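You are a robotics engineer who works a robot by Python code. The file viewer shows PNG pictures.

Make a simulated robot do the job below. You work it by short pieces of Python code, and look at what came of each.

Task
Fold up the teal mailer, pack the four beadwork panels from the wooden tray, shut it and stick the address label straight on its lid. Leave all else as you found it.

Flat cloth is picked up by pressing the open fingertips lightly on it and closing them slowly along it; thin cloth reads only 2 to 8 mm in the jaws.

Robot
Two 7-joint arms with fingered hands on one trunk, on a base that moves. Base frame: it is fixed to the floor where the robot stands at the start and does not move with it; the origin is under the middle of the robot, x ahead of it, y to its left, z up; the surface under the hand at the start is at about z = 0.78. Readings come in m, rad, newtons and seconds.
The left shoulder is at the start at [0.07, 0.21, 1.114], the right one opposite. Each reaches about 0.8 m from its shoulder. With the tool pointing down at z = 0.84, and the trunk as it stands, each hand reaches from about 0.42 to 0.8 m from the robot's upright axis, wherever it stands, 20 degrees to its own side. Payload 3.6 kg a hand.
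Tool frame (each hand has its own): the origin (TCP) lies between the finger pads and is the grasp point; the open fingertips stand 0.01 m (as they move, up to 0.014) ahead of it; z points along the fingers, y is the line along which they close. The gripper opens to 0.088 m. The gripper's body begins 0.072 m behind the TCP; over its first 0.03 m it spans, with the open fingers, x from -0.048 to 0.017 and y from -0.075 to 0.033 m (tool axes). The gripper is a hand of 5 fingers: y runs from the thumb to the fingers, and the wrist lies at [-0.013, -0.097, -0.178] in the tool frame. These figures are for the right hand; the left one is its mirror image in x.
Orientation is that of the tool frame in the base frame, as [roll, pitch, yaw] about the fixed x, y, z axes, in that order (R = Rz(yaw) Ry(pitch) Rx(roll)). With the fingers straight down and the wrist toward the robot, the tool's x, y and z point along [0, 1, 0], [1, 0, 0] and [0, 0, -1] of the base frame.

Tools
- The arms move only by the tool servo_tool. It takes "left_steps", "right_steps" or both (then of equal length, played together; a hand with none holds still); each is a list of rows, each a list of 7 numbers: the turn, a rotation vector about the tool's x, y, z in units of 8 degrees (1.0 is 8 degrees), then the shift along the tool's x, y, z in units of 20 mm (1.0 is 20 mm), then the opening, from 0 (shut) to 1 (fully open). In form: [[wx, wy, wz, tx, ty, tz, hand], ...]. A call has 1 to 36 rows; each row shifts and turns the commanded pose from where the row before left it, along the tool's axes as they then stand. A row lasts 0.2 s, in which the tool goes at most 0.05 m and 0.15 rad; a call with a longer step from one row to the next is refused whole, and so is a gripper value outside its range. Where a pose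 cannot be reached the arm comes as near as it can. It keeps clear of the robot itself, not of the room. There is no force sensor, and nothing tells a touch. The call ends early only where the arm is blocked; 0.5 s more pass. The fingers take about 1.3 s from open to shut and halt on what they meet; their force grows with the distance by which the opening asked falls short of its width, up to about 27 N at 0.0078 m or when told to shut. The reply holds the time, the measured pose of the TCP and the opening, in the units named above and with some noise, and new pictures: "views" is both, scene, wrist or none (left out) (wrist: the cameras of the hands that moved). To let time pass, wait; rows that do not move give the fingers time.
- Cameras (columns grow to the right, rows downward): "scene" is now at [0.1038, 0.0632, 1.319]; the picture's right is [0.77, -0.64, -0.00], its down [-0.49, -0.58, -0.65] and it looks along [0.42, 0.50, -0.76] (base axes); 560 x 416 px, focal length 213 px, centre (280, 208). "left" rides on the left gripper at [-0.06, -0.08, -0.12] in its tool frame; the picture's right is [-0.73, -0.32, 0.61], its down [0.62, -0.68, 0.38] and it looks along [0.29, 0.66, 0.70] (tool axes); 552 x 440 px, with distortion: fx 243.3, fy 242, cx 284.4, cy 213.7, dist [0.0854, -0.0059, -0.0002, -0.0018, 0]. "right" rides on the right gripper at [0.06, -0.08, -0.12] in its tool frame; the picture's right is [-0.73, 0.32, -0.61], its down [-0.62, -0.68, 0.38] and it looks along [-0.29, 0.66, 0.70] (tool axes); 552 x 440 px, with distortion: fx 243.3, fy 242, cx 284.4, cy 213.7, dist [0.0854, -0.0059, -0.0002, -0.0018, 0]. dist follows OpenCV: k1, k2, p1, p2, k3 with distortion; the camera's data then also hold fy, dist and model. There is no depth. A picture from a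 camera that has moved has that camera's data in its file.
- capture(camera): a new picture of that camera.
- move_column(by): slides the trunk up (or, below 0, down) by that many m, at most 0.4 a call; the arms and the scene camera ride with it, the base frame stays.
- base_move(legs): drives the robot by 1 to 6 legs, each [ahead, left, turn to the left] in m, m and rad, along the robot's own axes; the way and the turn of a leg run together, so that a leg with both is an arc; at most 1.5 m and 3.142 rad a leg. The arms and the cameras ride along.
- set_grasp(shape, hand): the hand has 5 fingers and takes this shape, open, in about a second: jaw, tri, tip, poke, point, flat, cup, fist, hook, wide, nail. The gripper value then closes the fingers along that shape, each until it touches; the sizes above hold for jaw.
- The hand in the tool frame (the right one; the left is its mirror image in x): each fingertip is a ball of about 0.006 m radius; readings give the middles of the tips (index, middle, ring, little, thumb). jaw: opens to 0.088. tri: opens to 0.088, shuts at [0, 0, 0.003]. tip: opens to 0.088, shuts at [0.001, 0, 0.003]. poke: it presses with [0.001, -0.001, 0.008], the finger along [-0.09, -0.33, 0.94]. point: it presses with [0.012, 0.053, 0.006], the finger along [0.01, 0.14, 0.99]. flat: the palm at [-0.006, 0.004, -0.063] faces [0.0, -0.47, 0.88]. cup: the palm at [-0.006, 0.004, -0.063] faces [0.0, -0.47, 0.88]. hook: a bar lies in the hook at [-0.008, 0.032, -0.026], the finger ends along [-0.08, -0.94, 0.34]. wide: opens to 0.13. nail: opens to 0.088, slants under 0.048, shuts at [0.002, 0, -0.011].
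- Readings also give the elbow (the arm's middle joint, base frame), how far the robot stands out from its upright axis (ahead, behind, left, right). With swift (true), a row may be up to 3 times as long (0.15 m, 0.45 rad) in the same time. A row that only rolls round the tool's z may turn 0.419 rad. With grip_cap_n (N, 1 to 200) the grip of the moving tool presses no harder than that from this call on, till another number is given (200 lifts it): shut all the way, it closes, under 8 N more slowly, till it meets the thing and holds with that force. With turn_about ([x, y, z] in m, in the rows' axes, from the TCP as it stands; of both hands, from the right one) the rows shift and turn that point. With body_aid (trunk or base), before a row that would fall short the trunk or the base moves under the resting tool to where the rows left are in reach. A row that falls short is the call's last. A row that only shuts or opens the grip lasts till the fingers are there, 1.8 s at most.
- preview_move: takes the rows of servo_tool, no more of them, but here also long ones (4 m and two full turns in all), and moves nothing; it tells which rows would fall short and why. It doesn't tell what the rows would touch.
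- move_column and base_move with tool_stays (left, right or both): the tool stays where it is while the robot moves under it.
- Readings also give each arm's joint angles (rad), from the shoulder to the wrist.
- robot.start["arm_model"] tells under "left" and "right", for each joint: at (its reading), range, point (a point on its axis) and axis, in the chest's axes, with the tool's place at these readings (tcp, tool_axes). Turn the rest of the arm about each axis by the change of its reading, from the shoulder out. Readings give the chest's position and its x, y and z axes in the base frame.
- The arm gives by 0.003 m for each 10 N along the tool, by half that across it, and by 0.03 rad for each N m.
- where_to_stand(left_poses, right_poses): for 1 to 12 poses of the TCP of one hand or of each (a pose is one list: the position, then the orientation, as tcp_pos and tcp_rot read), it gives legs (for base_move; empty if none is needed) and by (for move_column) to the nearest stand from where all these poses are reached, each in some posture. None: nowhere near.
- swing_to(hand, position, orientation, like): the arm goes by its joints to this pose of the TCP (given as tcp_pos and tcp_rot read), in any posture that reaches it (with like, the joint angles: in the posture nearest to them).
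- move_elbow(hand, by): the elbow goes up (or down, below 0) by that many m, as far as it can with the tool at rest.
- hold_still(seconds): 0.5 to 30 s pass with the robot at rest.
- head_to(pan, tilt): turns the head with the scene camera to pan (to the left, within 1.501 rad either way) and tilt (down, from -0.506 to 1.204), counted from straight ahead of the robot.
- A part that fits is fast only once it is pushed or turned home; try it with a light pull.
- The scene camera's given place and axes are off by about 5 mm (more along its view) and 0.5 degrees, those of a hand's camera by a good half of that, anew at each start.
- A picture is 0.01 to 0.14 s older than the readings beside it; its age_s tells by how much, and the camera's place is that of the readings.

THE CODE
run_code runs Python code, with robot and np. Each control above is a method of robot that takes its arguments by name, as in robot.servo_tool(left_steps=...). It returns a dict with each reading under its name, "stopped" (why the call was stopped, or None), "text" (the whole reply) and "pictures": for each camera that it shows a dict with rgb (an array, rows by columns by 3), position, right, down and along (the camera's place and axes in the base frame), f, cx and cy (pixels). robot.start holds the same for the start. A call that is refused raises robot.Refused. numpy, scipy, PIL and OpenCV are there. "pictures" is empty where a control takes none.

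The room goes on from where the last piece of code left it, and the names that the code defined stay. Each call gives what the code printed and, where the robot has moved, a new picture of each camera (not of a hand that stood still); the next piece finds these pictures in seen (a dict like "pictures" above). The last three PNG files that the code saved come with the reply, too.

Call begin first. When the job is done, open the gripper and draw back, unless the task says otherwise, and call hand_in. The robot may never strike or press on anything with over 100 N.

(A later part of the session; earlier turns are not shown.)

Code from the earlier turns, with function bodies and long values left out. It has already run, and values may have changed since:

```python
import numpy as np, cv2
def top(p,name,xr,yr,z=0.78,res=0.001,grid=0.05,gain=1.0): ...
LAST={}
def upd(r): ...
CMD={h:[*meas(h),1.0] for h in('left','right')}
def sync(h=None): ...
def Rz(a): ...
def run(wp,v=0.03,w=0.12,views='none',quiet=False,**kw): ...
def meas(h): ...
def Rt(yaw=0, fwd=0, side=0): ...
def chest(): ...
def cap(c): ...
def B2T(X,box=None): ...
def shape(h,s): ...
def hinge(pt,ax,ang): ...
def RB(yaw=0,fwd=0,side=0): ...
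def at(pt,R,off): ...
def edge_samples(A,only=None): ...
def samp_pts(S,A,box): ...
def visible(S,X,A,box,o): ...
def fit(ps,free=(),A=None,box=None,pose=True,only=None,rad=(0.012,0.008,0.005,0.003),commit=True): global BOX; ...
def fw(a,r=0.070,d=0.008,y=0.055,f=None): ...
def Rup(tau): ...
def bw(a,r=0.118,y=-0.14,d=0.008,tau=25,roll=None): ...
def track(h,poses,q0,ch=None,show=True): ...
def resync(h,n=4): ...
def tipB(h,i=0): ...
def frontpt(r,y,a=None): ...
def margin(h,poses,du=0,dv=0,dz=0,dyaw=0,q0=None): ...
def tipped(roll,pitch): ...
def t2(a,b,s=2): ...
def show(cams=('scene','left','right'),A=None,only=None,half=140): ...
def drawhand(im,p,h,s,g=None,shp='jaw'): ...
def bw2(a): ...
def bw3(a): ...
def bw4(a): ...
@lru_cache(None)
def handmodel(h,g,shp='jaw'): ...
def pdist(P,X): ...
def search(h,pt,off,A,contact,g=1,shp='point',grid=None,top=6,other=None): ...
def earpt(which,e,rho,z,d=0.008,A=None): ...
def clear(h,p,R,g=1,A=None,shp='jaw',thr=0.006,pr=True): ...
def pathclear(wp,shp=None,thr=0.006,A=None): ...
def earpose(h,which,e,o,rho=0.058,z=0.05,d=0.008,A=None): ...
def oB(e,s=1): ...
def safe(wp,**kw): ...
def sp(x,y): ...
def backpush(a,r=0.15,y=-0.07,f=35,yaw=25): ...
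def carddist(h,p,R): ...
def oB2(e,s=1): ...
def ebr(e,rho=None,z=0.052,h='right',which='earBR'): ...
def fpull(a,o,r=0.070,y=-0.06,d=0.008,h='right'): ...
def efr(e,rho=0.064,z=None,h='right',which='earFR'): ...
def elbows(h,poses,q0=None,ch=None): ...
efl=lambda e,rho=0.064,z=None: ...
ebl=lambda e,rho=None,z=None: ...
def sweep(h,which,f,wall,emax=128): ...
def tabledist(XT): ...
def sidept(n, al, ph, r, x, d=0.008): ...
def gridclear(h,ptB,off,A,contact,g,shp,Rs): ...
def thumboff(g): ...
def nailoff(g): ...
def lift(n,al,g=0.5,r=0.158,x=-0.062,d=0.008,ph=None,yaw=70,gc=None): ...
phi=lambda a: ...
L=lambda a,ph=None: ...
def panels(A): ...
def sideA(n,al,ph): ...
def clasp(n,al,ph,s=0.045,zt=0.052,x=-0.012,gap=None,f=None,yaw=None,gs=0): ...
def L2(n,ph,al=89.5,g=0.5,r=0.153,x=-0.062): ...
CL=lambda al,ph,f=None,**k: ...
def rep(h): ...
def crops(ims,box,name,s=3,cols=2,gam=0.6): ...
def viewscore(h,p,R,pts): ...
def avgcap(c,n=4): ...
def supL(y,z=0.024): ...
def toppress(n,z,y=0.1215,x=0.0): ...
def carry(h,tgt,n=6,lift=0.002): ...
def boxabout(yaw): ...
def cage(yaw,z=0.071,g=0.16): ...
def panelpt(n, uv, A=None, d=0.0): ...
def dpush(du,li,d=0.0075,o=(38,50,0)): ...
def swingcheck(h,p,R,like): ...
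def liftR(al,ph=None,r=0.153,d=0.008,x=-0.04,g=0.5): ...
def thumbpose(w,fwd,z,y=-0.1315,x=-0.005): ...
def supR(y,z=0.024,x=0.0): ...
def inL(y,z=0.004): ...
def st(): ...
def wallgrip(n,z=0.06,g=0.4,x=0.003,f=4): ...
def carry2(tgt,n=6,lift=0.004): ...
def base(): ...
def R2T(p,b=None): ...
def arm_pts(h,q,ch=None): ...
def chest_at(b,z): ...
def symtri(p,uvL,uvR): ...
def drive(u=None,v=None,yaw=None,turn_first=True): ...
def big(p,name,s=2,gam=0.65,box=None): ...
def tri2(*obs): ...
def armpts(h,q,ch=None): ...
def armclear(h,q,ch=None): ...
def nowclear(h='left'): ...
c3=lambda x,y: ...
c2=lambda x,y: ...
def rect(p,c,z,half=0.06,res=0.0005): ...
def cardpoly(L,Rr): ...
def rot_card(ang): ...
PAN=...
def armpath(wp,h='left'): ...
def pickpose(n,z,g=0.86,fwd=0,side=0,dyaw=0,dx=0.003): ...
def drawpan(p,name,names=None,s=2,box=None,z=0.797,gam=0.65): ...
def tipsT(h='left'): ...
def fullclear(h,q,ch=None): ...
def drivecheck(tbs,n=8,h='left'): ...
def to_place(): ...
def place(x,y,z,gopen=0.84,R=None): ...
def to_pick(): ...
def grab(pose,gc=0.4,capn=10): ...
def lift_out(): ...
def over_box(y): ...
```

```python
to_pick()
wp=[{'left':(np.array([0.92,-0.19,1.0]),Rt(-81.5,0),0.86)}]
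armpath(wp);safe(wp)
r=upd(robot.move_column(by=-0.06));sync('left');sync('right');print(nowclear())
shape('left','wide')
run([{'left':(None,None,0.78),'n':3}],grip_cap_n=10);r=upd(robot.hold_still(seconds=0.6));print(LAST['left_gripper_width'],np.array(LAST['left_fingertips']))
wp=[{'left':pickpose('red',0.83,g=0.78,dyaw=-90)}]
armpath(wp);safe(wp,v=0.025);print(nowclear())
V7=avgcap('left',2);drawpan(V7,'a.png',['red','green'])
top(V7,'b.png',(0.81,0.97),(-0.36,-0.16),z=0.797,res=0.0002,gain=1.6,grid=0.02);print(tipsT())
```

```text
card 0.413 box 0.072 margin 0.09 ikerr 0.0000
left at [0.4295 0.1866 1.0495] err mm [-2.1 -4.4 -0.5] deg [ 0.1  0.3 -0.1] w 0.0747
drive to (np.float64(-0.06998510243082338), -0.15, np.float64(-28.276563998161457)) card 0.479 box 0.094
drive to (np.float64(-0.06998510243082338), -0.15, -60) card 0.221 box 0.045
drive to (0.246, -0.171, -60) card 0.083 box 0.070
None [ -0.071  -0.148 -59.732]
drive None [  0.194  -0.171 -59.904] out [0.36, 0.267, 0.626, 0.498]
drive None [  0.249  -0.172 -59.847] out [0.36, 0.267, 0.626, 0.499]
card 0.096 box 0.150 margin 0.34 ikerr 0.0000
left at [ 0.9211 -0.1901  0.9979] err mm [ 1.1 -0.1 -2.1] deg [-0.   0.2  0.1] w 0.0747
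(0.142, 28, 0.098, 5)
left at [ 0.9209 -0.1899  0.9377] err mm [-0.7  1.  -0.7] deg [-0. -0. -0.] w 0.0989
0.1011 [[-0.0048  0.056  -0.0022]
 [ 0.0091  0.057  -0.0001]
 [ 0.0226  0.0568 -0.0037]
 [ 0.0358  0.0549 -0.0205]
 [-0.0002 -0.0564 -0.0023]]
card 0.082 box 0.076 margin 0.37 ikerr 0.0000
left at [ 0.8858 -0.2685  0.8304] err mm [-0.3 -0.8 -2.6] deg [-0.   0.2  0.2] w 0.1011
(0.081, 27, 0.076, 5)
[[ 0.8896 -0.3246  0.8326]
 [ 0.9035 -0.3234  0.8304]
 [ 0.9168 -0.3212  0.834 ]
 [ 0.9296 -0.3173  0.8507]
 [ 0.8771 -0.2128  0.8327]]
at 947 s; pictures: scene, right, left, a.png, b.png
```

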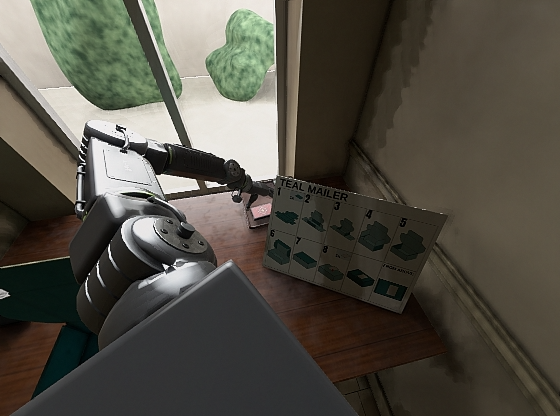

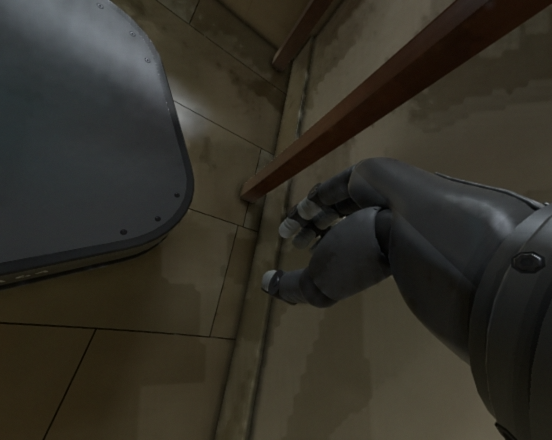

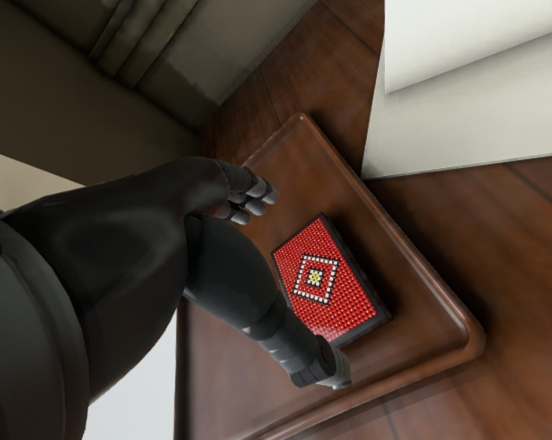

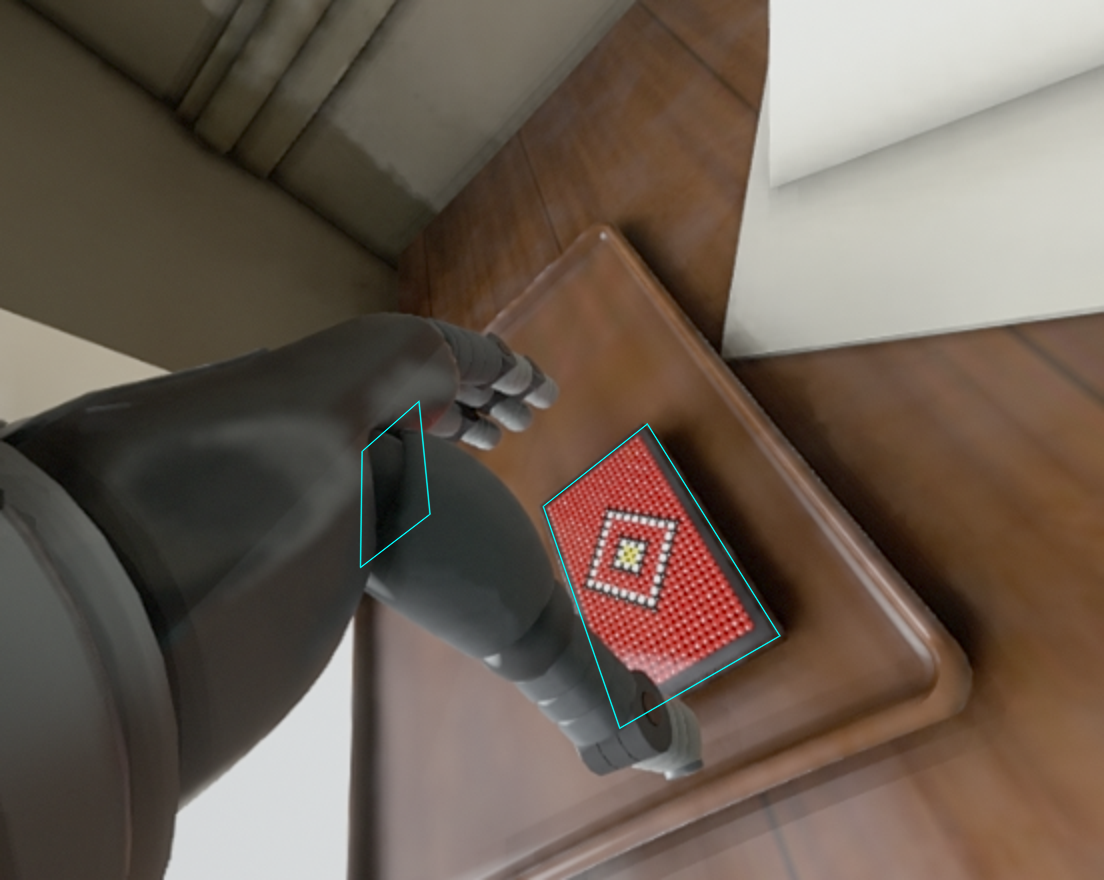

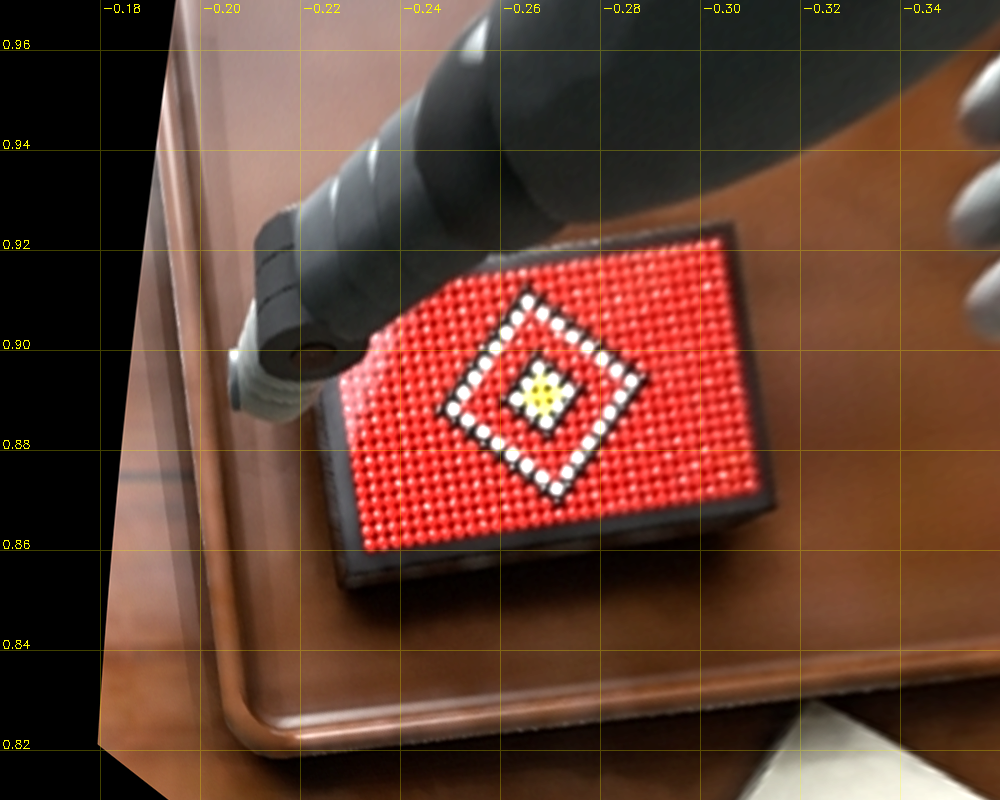

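```python
PAN['red']=((0.8905,-0.2692),8.5)
grab(pickpose('red',0.7905,g=0.78,dyaw=-90),gc=0.45);print(np.array(LAST['left_fingertips']))
```

```text
left at [ 0.8872 -0.2703  0.7928] err mm [-0.4 -0.6 -0.7] deg [0.  0.1 0.1] w 0.1011
[0.795  0.7928 0.7964 0.8132 0.7951]
w 0.0815
left at [ 0.8882 -0.2691  0.8432] err mm [ 0.6  0.6 -0.3] deg [ 0.3 -0.1 -0.1] w 0.0734
[[-0.0049  0.0337  0.0045]
 [ 0.0092  0.0414  0.0031]
 [ 0.0234  0.0448  0.0013]
 [ 0.0358  0.0386 -0.0124]
 [-0.0001 -0.0299  0.0057]]
at 953 s; pictures: scene, left, a.png
```

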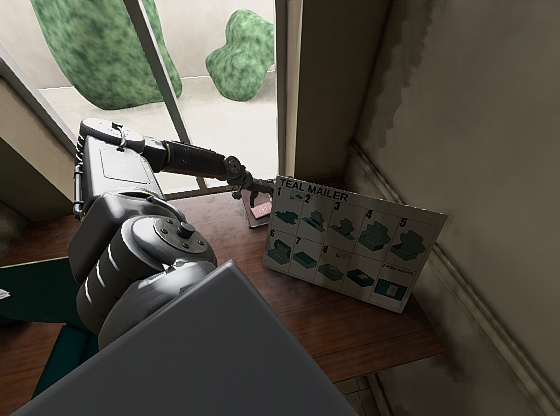

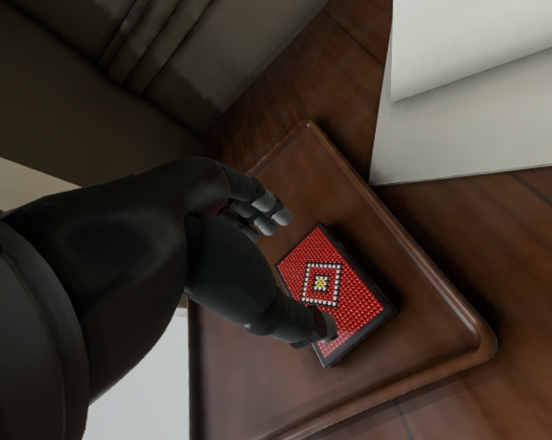

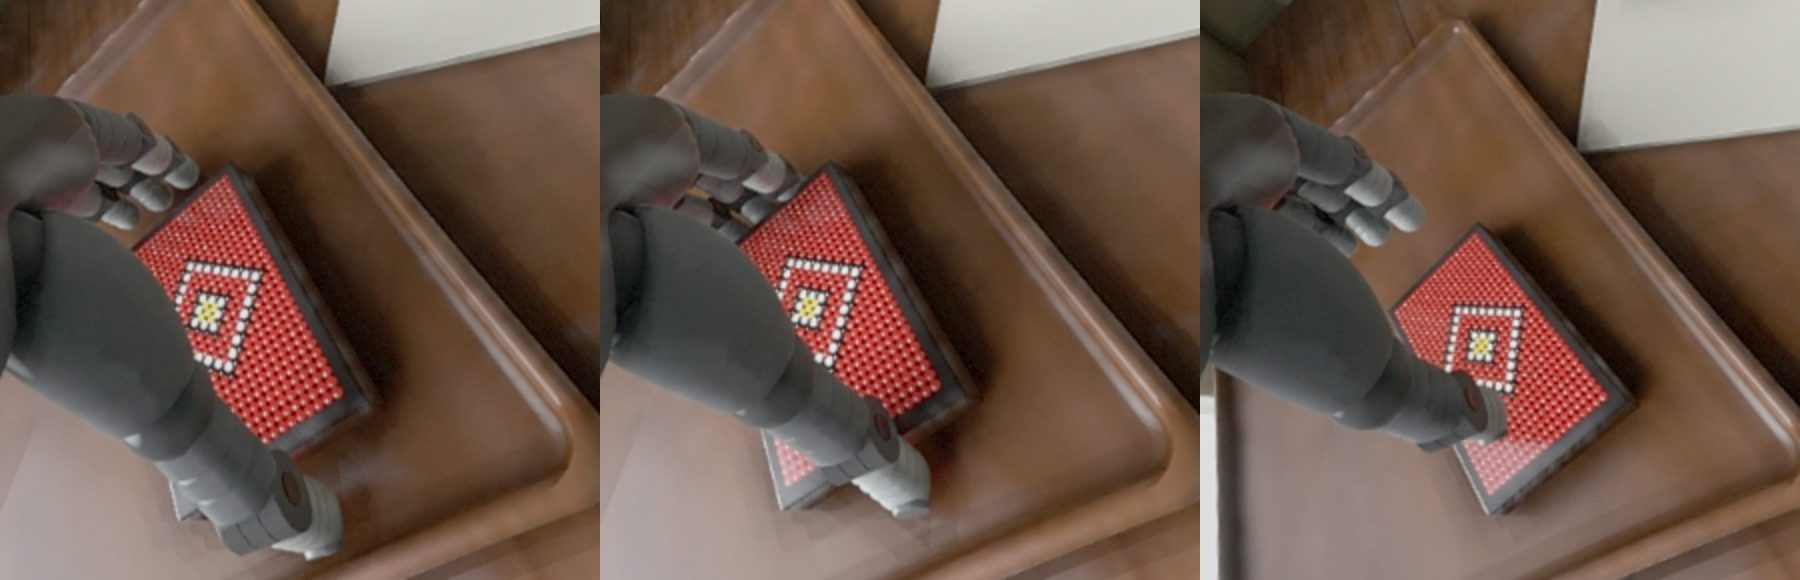

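```python
shape('left','jaw')
V8=avgcap('left',2)
top(V8,'b.png',(0.81,0.97),(-0.36,-0.16),z=0.797,res=0.0002,gain=1.6,grid=0.02)
def findpan(p,col,c0,z=0.797,half=0.075):
    im=rect(p,c0,z,half,0.0005);r_,g_,b_=[cv2.GaussianBlur(im[...,i],(0,0),2) for i in range(3)]
    m={'red':(r_>1.7*g_)&(r_>1.7*b_)&(g_<1.25*b_+4)&(r_>40),'green':(g_>1.15*r_)&(g_>1.2*b_)&(g_>25)}[col]
    m=cv2.morphologyEx(m.astype(np.uint8),cv2.MORPH_CLOSE,np.ones((15,15),np.uint8));m=cv2.morphologyEx(m,cv2.MORPH_OPEN,np.ones((7,7),np.uint8))
    cs,_=cv2.findContours(m,cv2.RETR_EXTERNAL,cv2.CHAIN_APPROX_NONE);c=max(cs,key=cv2.contourArea)[:,0,:]
    X=np.stack([c0[0]+half-c[:,1]*0.0005,c0[1]+half-c[:,0]*0.0005],1);(cx,cy),(w,h),a=cv2.minAreaRect((X*1000).astype(np.float32))
    if w>h: a+=90;w,h=h,w
    a=(a+90)%180-90;print(col,round(cx/1000,4),round(cy/1000,4),'short-axis yaw',round(a,1),'size',round(w,1),round(h,1));return (cx/1000,cy/1000),a
findpan(V8,'red',(0.89,-0.27))
```

```text
red 0.8973 -0.2718 short-axis yaw 16.2 size 53.7 86.4
at 954 s; pictures: scene, left, b.png
```

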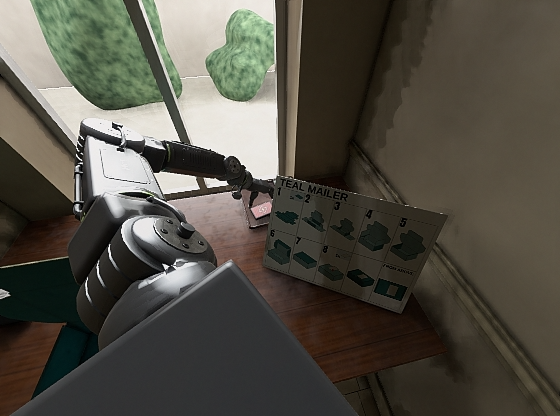

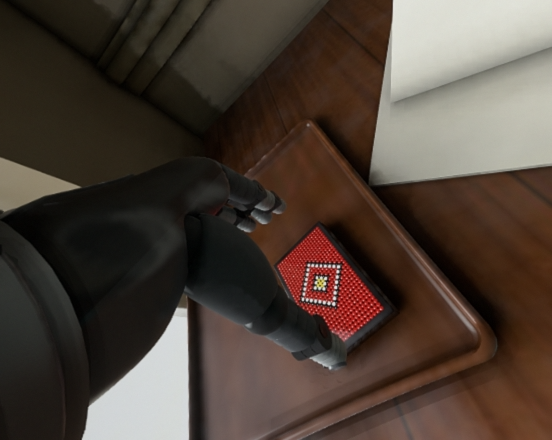

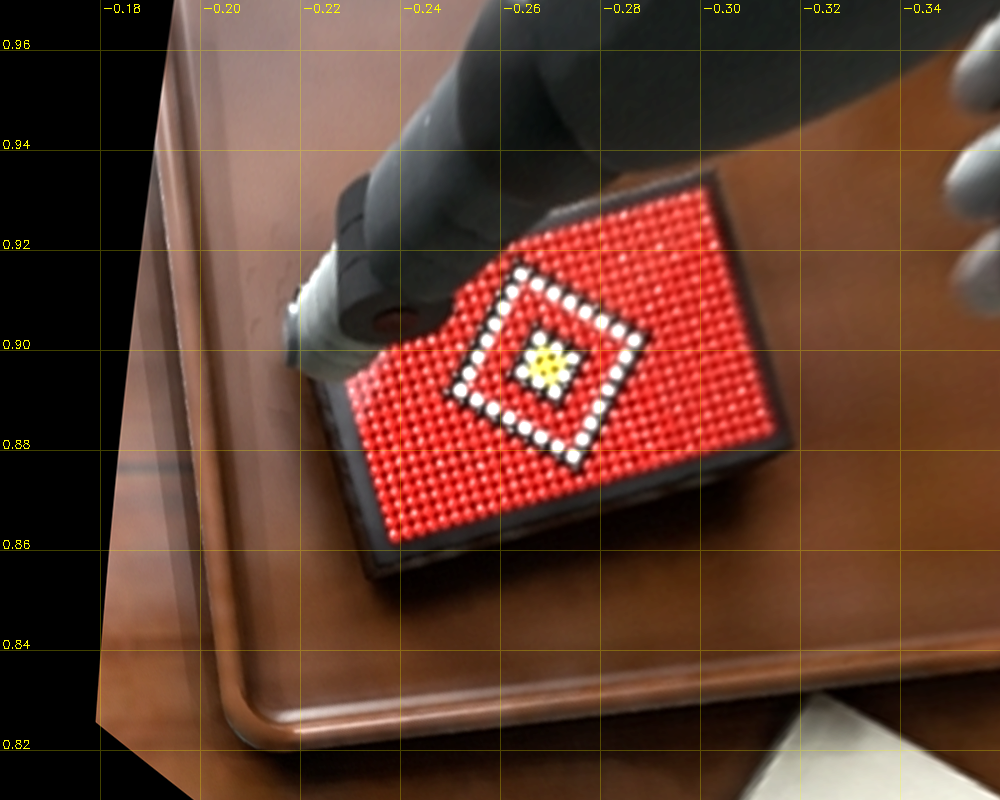

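```python
shape('left','tip')
run([{'left':(None,None,0.5),'n':3}],quiet=True);r=upd(robot.hold_still(seconds=0.6));F=np.array(LAST['left_fingertips']);print(F)
mid=(F[0]+F[4])/2;skew=np.degrees(np.arctan2(F[0][0]-F[4][0],F[0][1]-F[4][1]));print(mid,skew)
Rp=Rt(16.5-90+skew,0);dn=Rz(16.5)@np.array([1,0,0.]);c0=np.array([0.897,-0.2695,0])
def pushpose(s,z): return at(c0+dn*s+[0,0,z],Rp,mid),Rp,0.5
wp=[{'left':pushpose(-0.044,0.83)},{'left':pushpose(-0.044,0.805)},{'left':pushpose(-0.044,0.7935),'v':0.005}]
armpath(wp+[{'left':pushpose(0.05,0.7935)}]);safe(wp,v=0.02);print(tipsT());big(cap('left'),'a.png')
```

```text
[[ 0.      0.0285  0.0039]
 [ 0.008  -0.0031 -0.0385]
 [ 0.0207 -0.0053 -0.0469]
 [ 0.031  -0.0073 -0.0525]
 [ 0.     -0.0289  0.0021]]
[ 0.     -0.0002  0.003 ] 0.0
card 0.039 box 0.064 margin 0.45 ikerr 0.0000
left at [ 0.8551 -0.2832  0.7956] err mm [ 0.2 -1.1 -0.9] deg [ 0.2 -0.2  0. ] w 0.0436
[[ 0.8632 -0.3106  0.7916]
 [ 0.8618 -0.2781  0.8341]
 [ 0.8733 -0.2724  0.8426]
 [ 0.8826 -0.2676  0.8482]
 [ 0.8469 -0.2555  0.7936]]
at 962 s; pictures: scene, left, a.png
```

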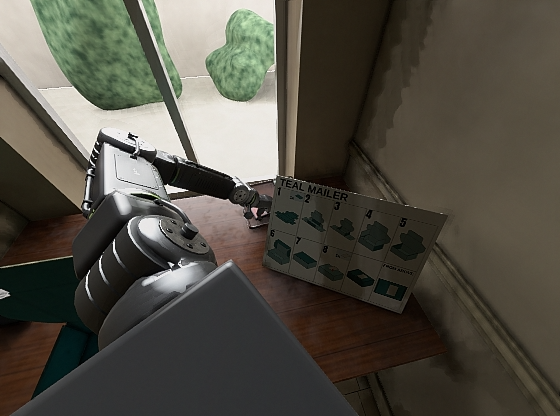

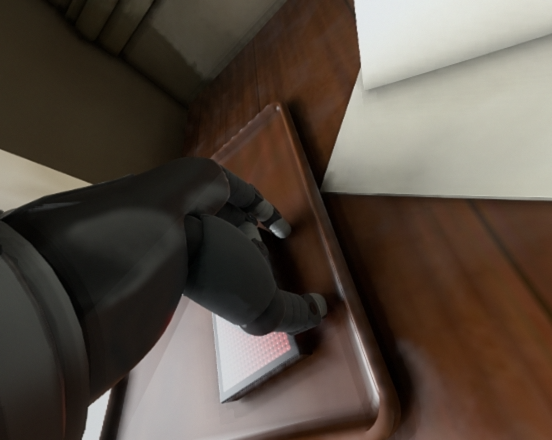

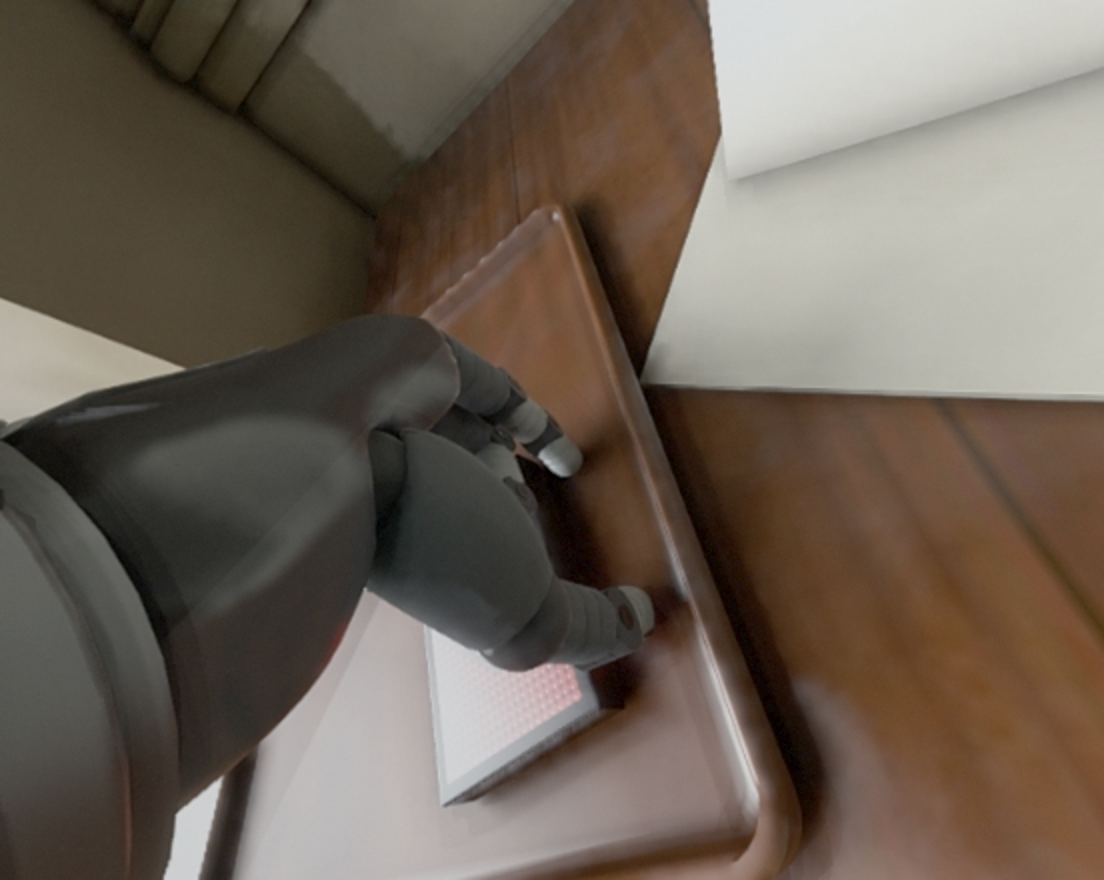

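```python
R2=Rt(6-90,0)
wp=[{'left':pushpose(-0.044,0.7955)},{'left':pushpose(-0.03,0.7955)},{'left':(at([0.94,-0.268,0.7955],R2,mid),R2,0.5)}]
armpath(wp);safe(wp,v=0.01,w=0.05);print(tipsT())
p,R,g=CMD['left']
safe([{'left':(p+[-0.008,0,0],R,g)},{'left':(p+[-0.008,0,0.04],R,g)},{'left':(np.array([0.98,-0.22,0.89]),Rt(-50,0),g)}],v=0.02)
shape('left','jaw')
V9=avgcap('left',2);P,a=findpan(V9,'red',(0.97,-0.265));big(V9,'a.png')
top(V9,'b.png',(0.82,1.10),(-0.47,-0.17),z=0.797,res=0.0003,gain=1.6,grid=0.02)
```

```text
card 0.039 box 0.065 margin 0.46 ikerr 0.0000
left at [ 0.9398 -0.2674  0.7966] err mm [-0.2  0.8 -1.9] deg [0.1 0.  0.2] w 0.0437
[[ 0.9429 -0.2958  0.7926]
 [ 0.9474 -0.2636  0.8351]
 [ 0.9598 -0.2601  0.8435]
 [ 0.9698 -0.257   0.8491]
 [ 0.9366 -0.2387  0.7946]]
left at [ 0.9816 -0.2203  0.8908] err mm [ 1.6 -0.3  0.8] deg [-0.2 -0.3 -0.2] w 0.0437
red 0.9756 -0.2636 short-axis yaw 5.6 size 53.7 83.7
at 967 s; pictures: scene, left, a.png, b.png
```

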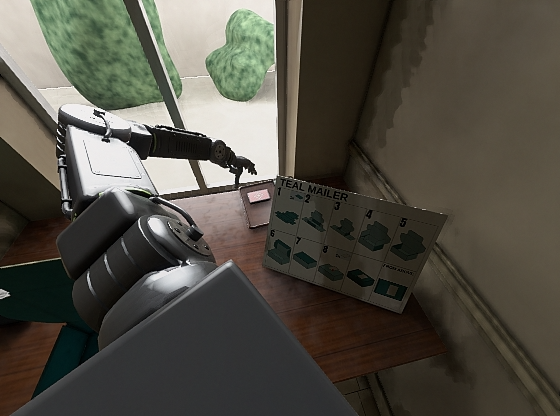

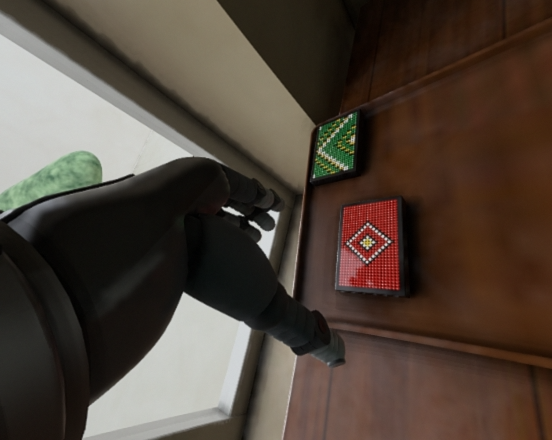

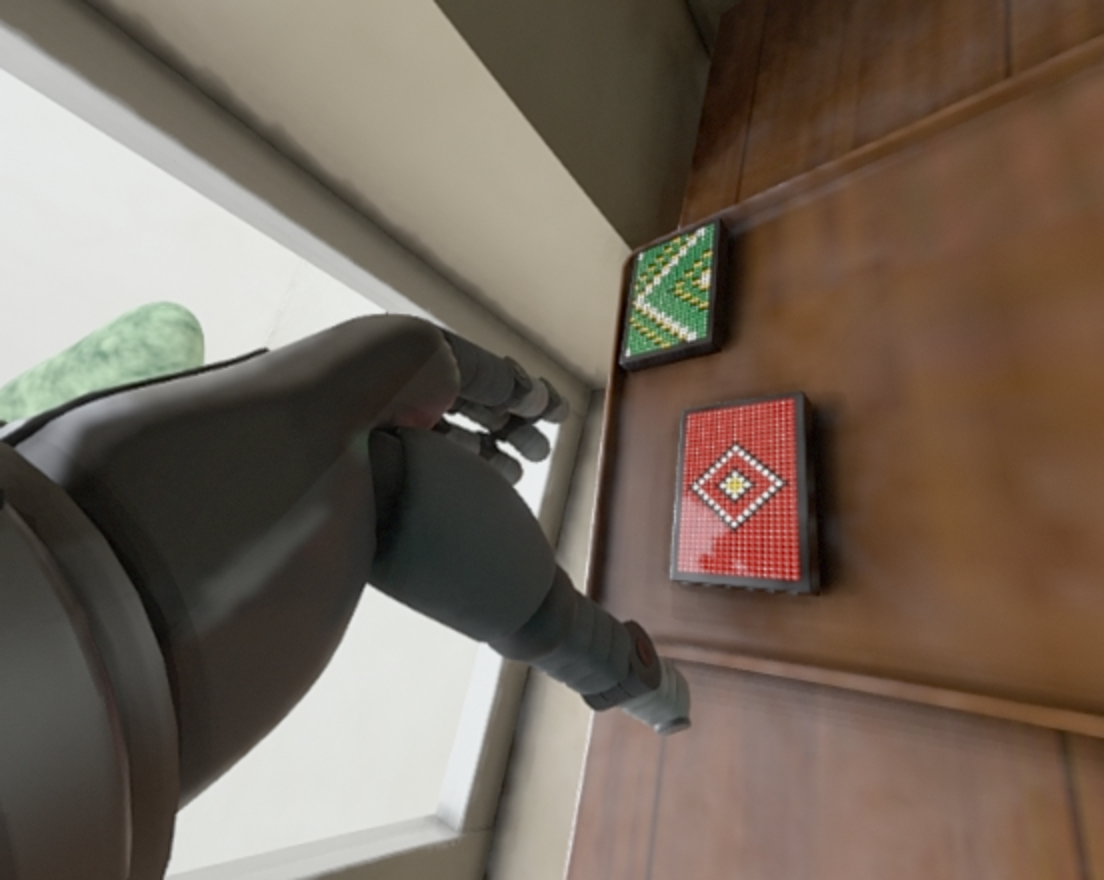

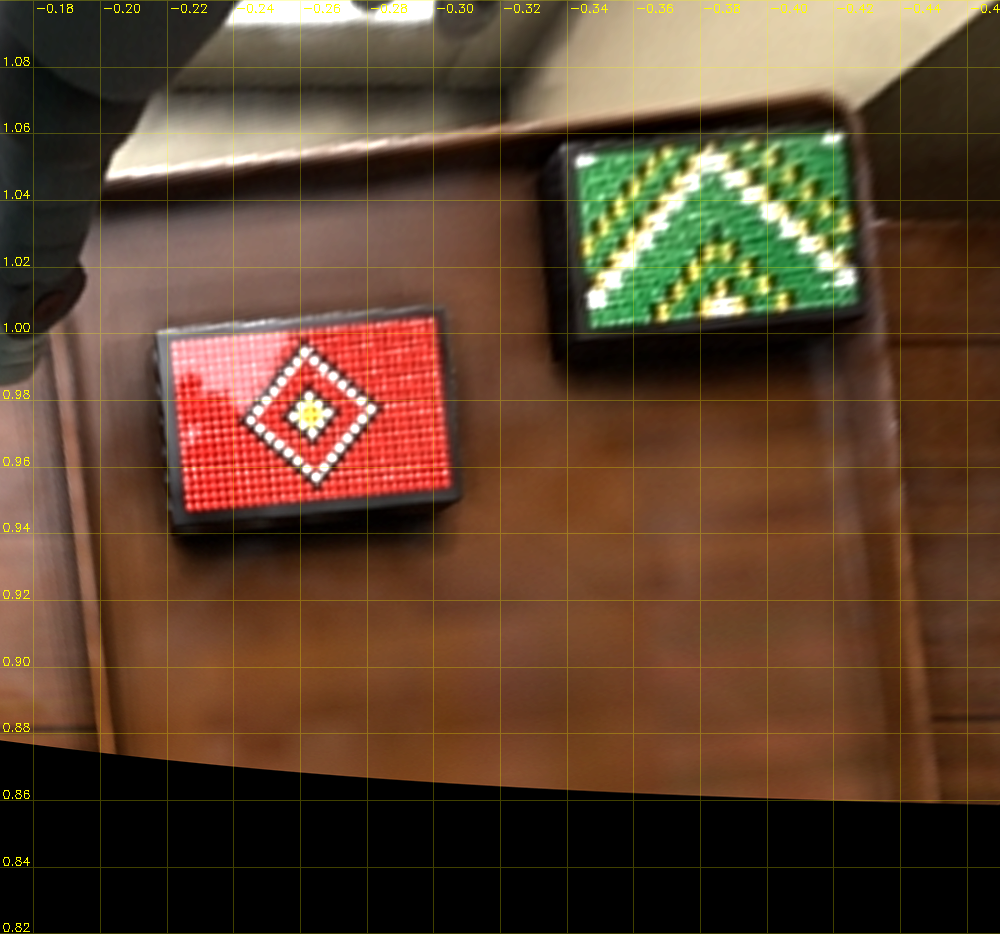

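```python
PAN['red']=((0.975,-0.263),5.2)
wp=[{'left':(np.array([0.98,-0.235,0.87]),Rt(-25,0),0.84)},{'left':pickpose('red',0.825,g=0.84)}]
armpath(wp);safe(wp,v=0.025,w=0.1);print(nowclear())
V10=avgcap('left',2);drawpan(V10,'b.png',['red','green']);print(meas('left')[0])
uv=None
top(V10,'c.png',(0.92,1.09),(-0.45,-0.17),z=0.797,res=0.0003,gain=1.6,grid=0.02)
grab(pickpose('red',0.792,g=0.84))
```

```text
card 0.054 box 0.066 margin 0.38 ikerr 0.0000
left at [ 0.9749 -0.2659  0.8283] err mm [-0.4  0.1  0.3] deg [ 0.1 -0.3 -0.2] w 0.0741
(0.052, 17, 0.069, 5)
[ 0.97485276 -0.26591816  0.8283    ]
left at [ 0.9764 -0.2656  0.7954] err mm [1.1 0.4 0.4] deg [ 0.1 -0.2 -0.2] w 0.0741
[0.7925 0.7926 0.796  0.8094 0.7928]
w 0.053
left at [ 0.9761 -0.2669  0.8452] err mm [ 0.8 -0.9  0.2] deg [ 0.1 -0.3 -0. ] w 0.0523
at 976 s; pictures: scene, left, b.png, c.png, a.png
```

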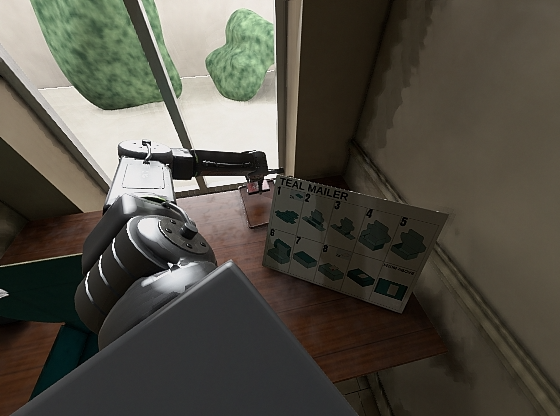

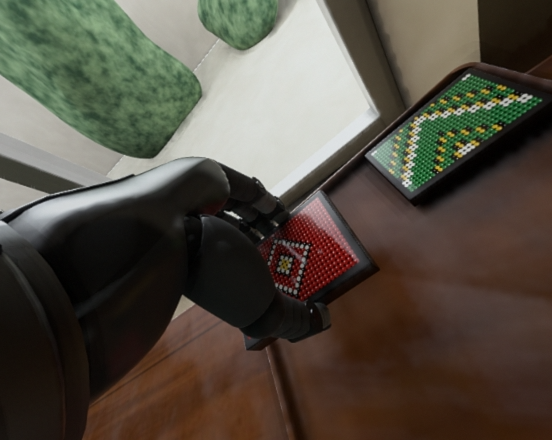

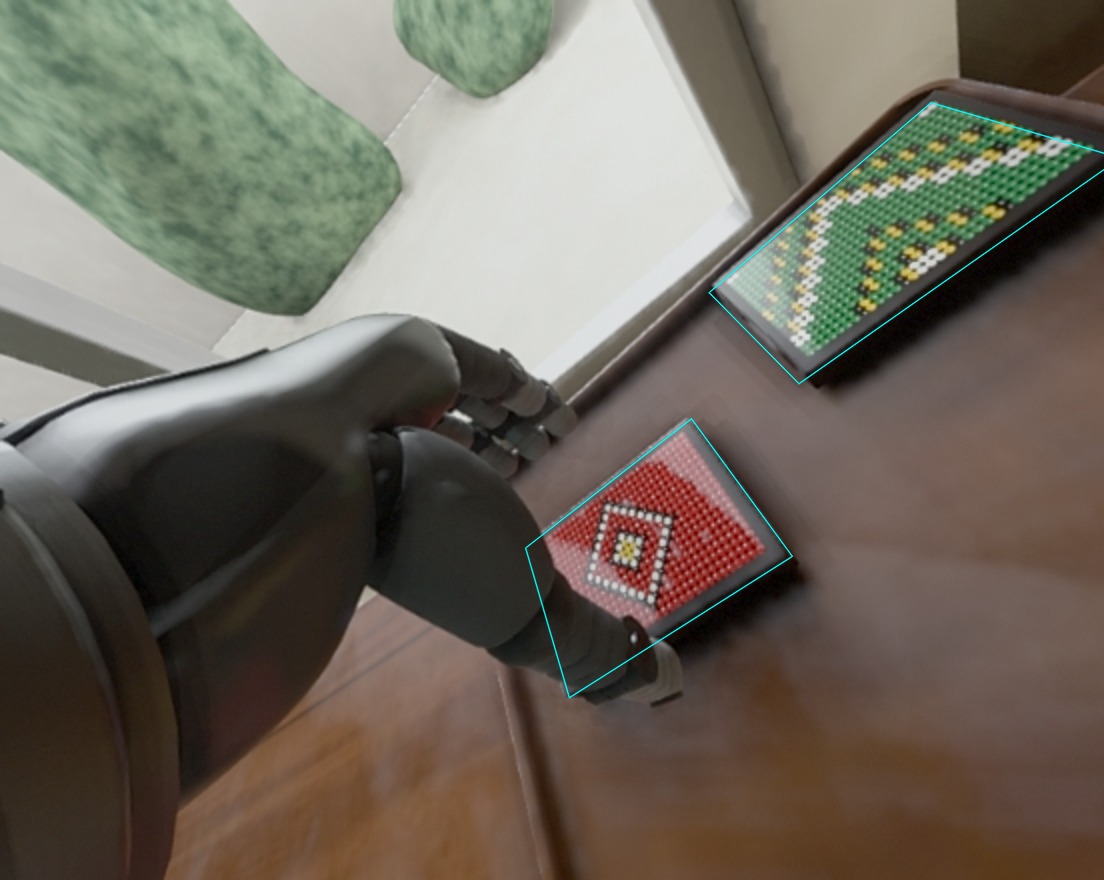

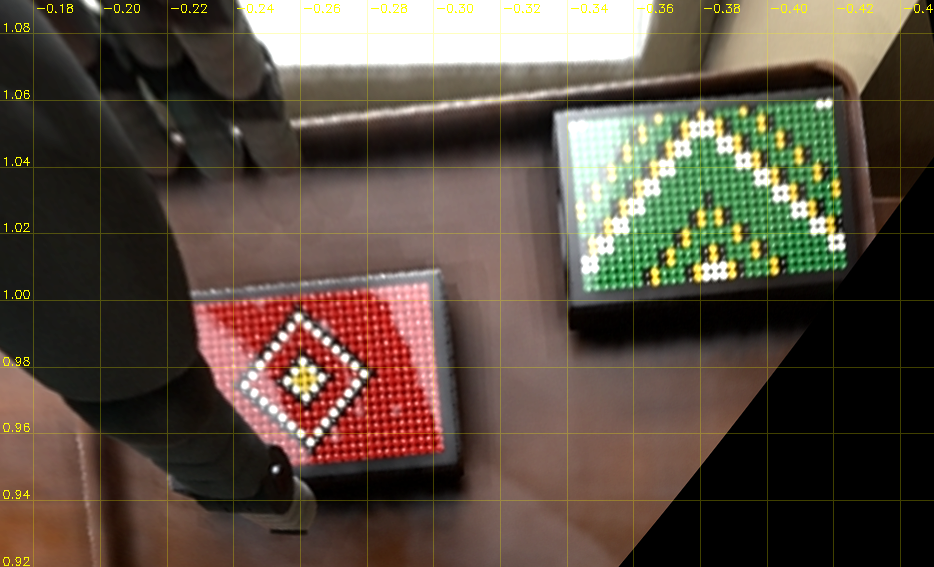

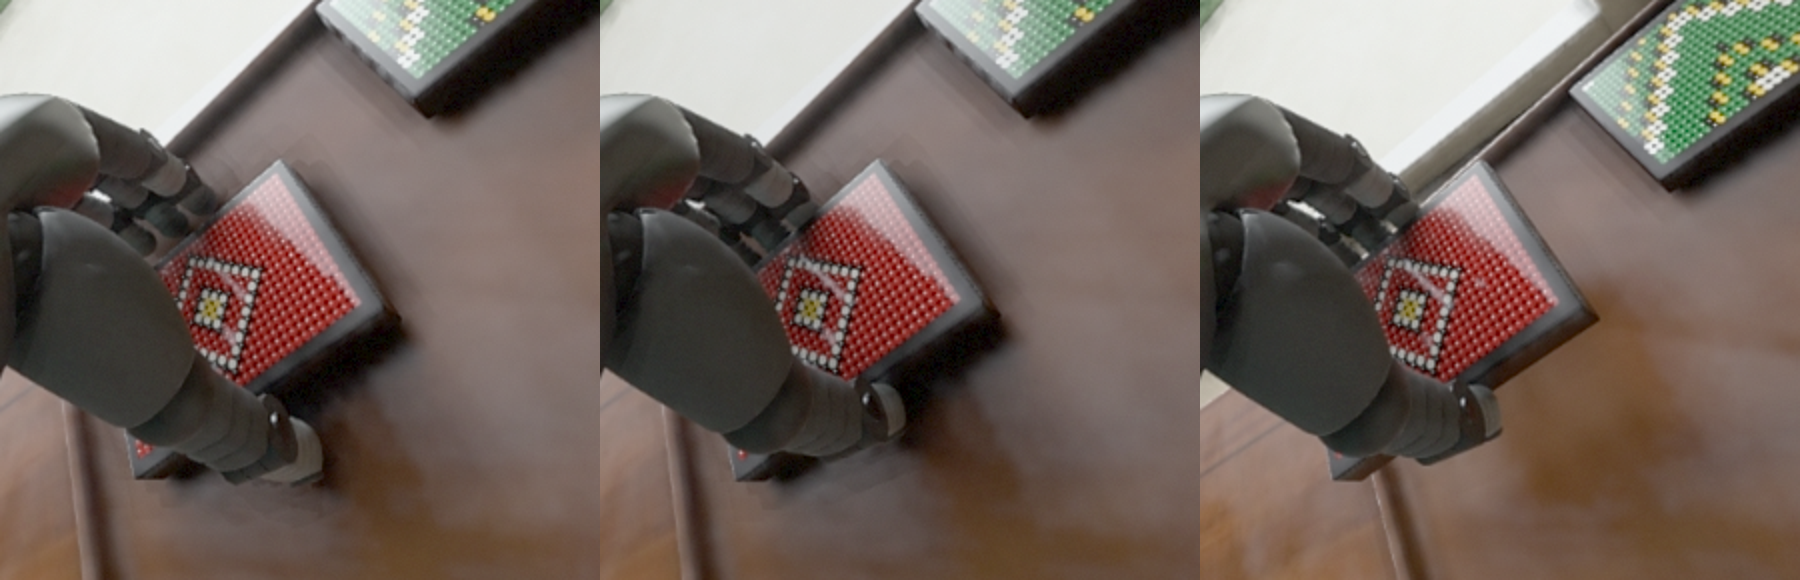

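```python
a0=cap('left');r=upd(robot.hold_still(seconds=2));a1=cap('left');print(LAST['left_gripper_width'],np.array(LAST['left_fingertips']))
assert LAST['left_gripper_width']>0.0512
lift_out();a2=cap('left');assert LAST['left_gripper_width']>0.0505
to_place();over_box(-0.048);a3=cap('left')
crops([a0,a1,a2,a3],(220,160,400,360),'b.png',2,4,0.6)
```

```text
0.0523 [[-0.0052  0.032   0.0026]
 [ 0.0088  0.0319  0.0041]
 [ 0.0221  0.0328 -0.0003]
 [ 0.0358  0.028  -0.0094]
 [-0.0006 -0.034   0.0026]]
card 0.061 box 0.070 margin 0.47 ikerr 0.0000
left at [ 0.9707 -0.2094  0.8788] err mm [ 0.7  0.6 -1.2] deg [ 0.2 -0.2 -0.2] w 0.0523
card 0.118 box 0.146 margin 0.30 ikerr 0.0000
left at [ 0.9288 -0.1779  0.9782] err mm [-1.2  2.1 -1.8] deg [-0.2 -0.2  0.1] w 0.0531
[0.895, 1.777, -1.496, 1.459, 2.567, -0.681, -1.353] (0.146, 28, 0.146, 5)
card 0.093 box 0.152 margin 0.34 ikerr 0.0000
left at [ 0.8389 -0.1702  1.0497] err mm [-1.1 -0.2 -0.3] deg [ 0.1  0.3 -0.1] w 0.0532
drive to (-0.07, -0.15, np.float64(-59.846538509869816)) card 0.085 box 0.068
drive to (-0.07, -0.12, -28) card 0.221 box 0.040
None [ -0.071  -0.12  -28.162] 0.0547
card 0.346 box 0.054 margin 0.42 ikerr 0.0000
left at [0.488  0.0804 0.95  ] err mm [-0.9 -2.9 -0. ] deg [ 0.  -0.1  0.1] w 0.0529
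fit [0.4892 0.1314] -0.07 {} n [285, 89] med 0.6
at 995 s; pictures: scene, right, left, a.png, b.png
```

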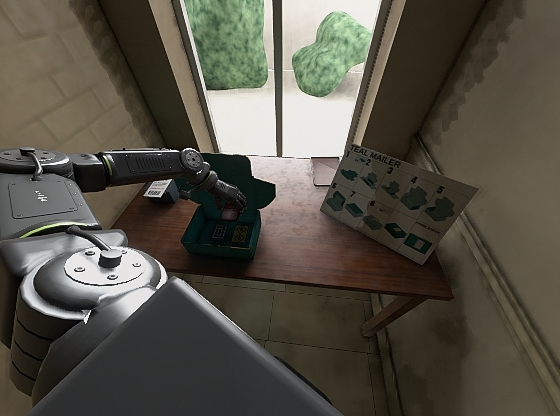

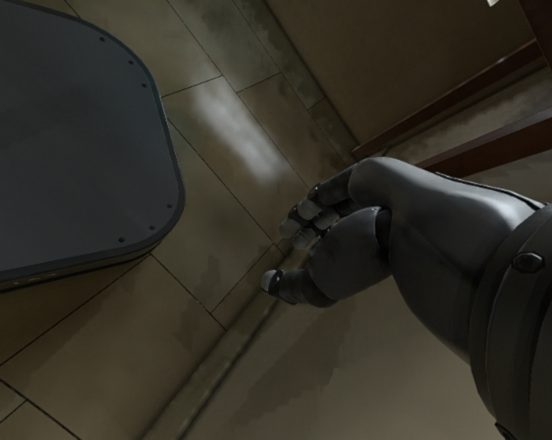

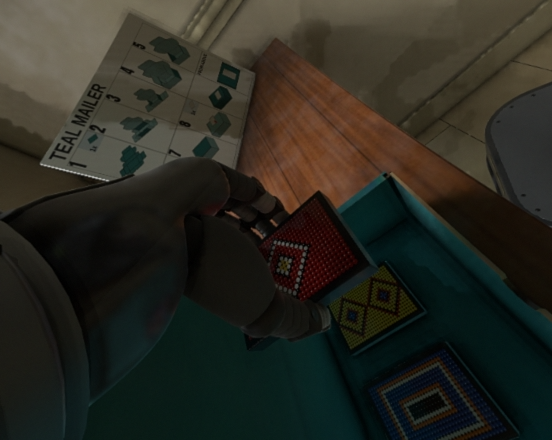

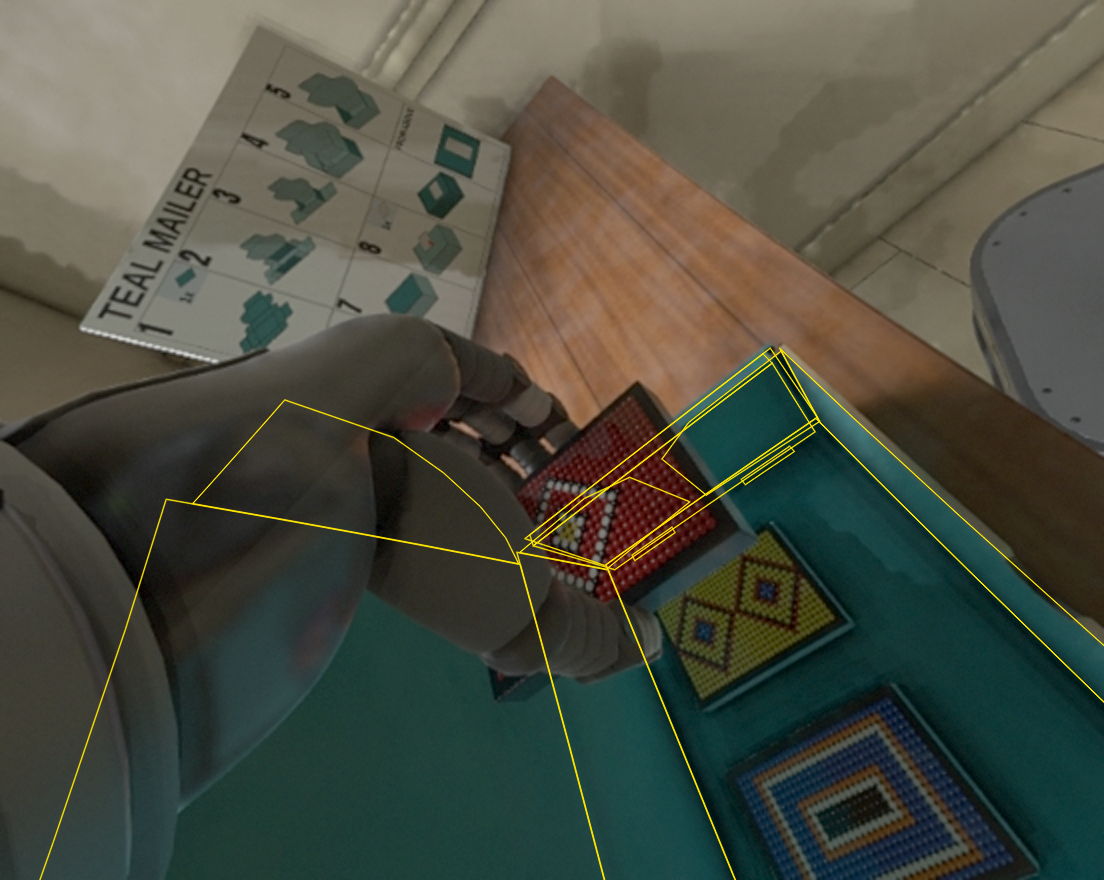

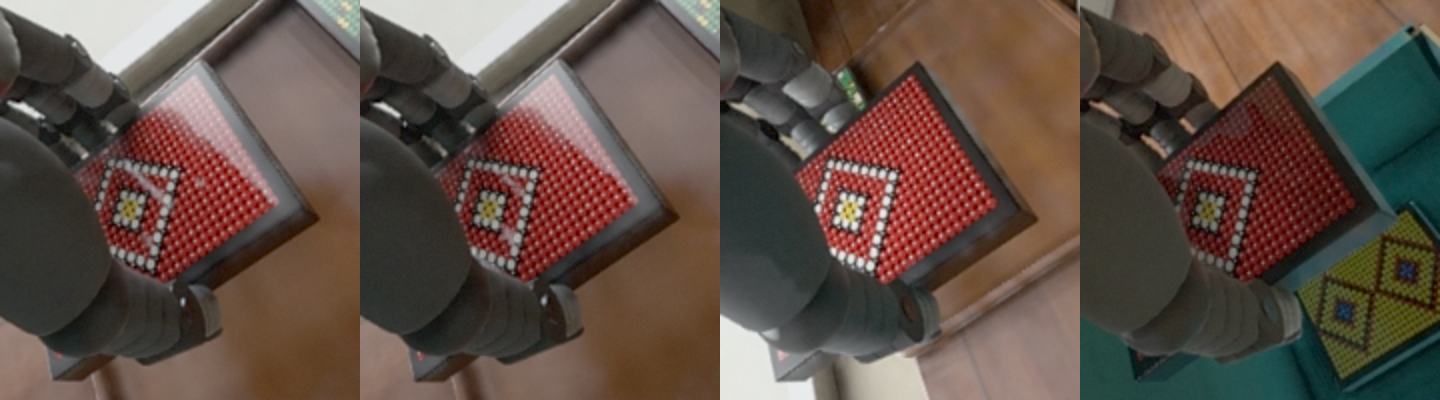

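```python
place(0.011,-0.050,0.0258,gopen=0.8)
big(cap('left'),'b.png',gam=0.55)
```

```text
card 0.292 box 0.030 margin 0.45 ikerr 0.0000
left at [0.4986 0.0793 0.8062] err mm [-1.5 -2.2  0.4] deg [ 0.  -0.2  0.2] w 0.0532
tips [array([ 0.0048, -0.0844,  0.0233]), array([ 0.008 , -0.0186,  0.0232])]
w 0.0692
left at [0.4875 0.0796 0.9098] err mm [-1.7 -1.9 -0.2] deg [-0.  -0.2  0.2] w 0.0692
at 1002 s; pictures: scene, left, a.png, b.png
```

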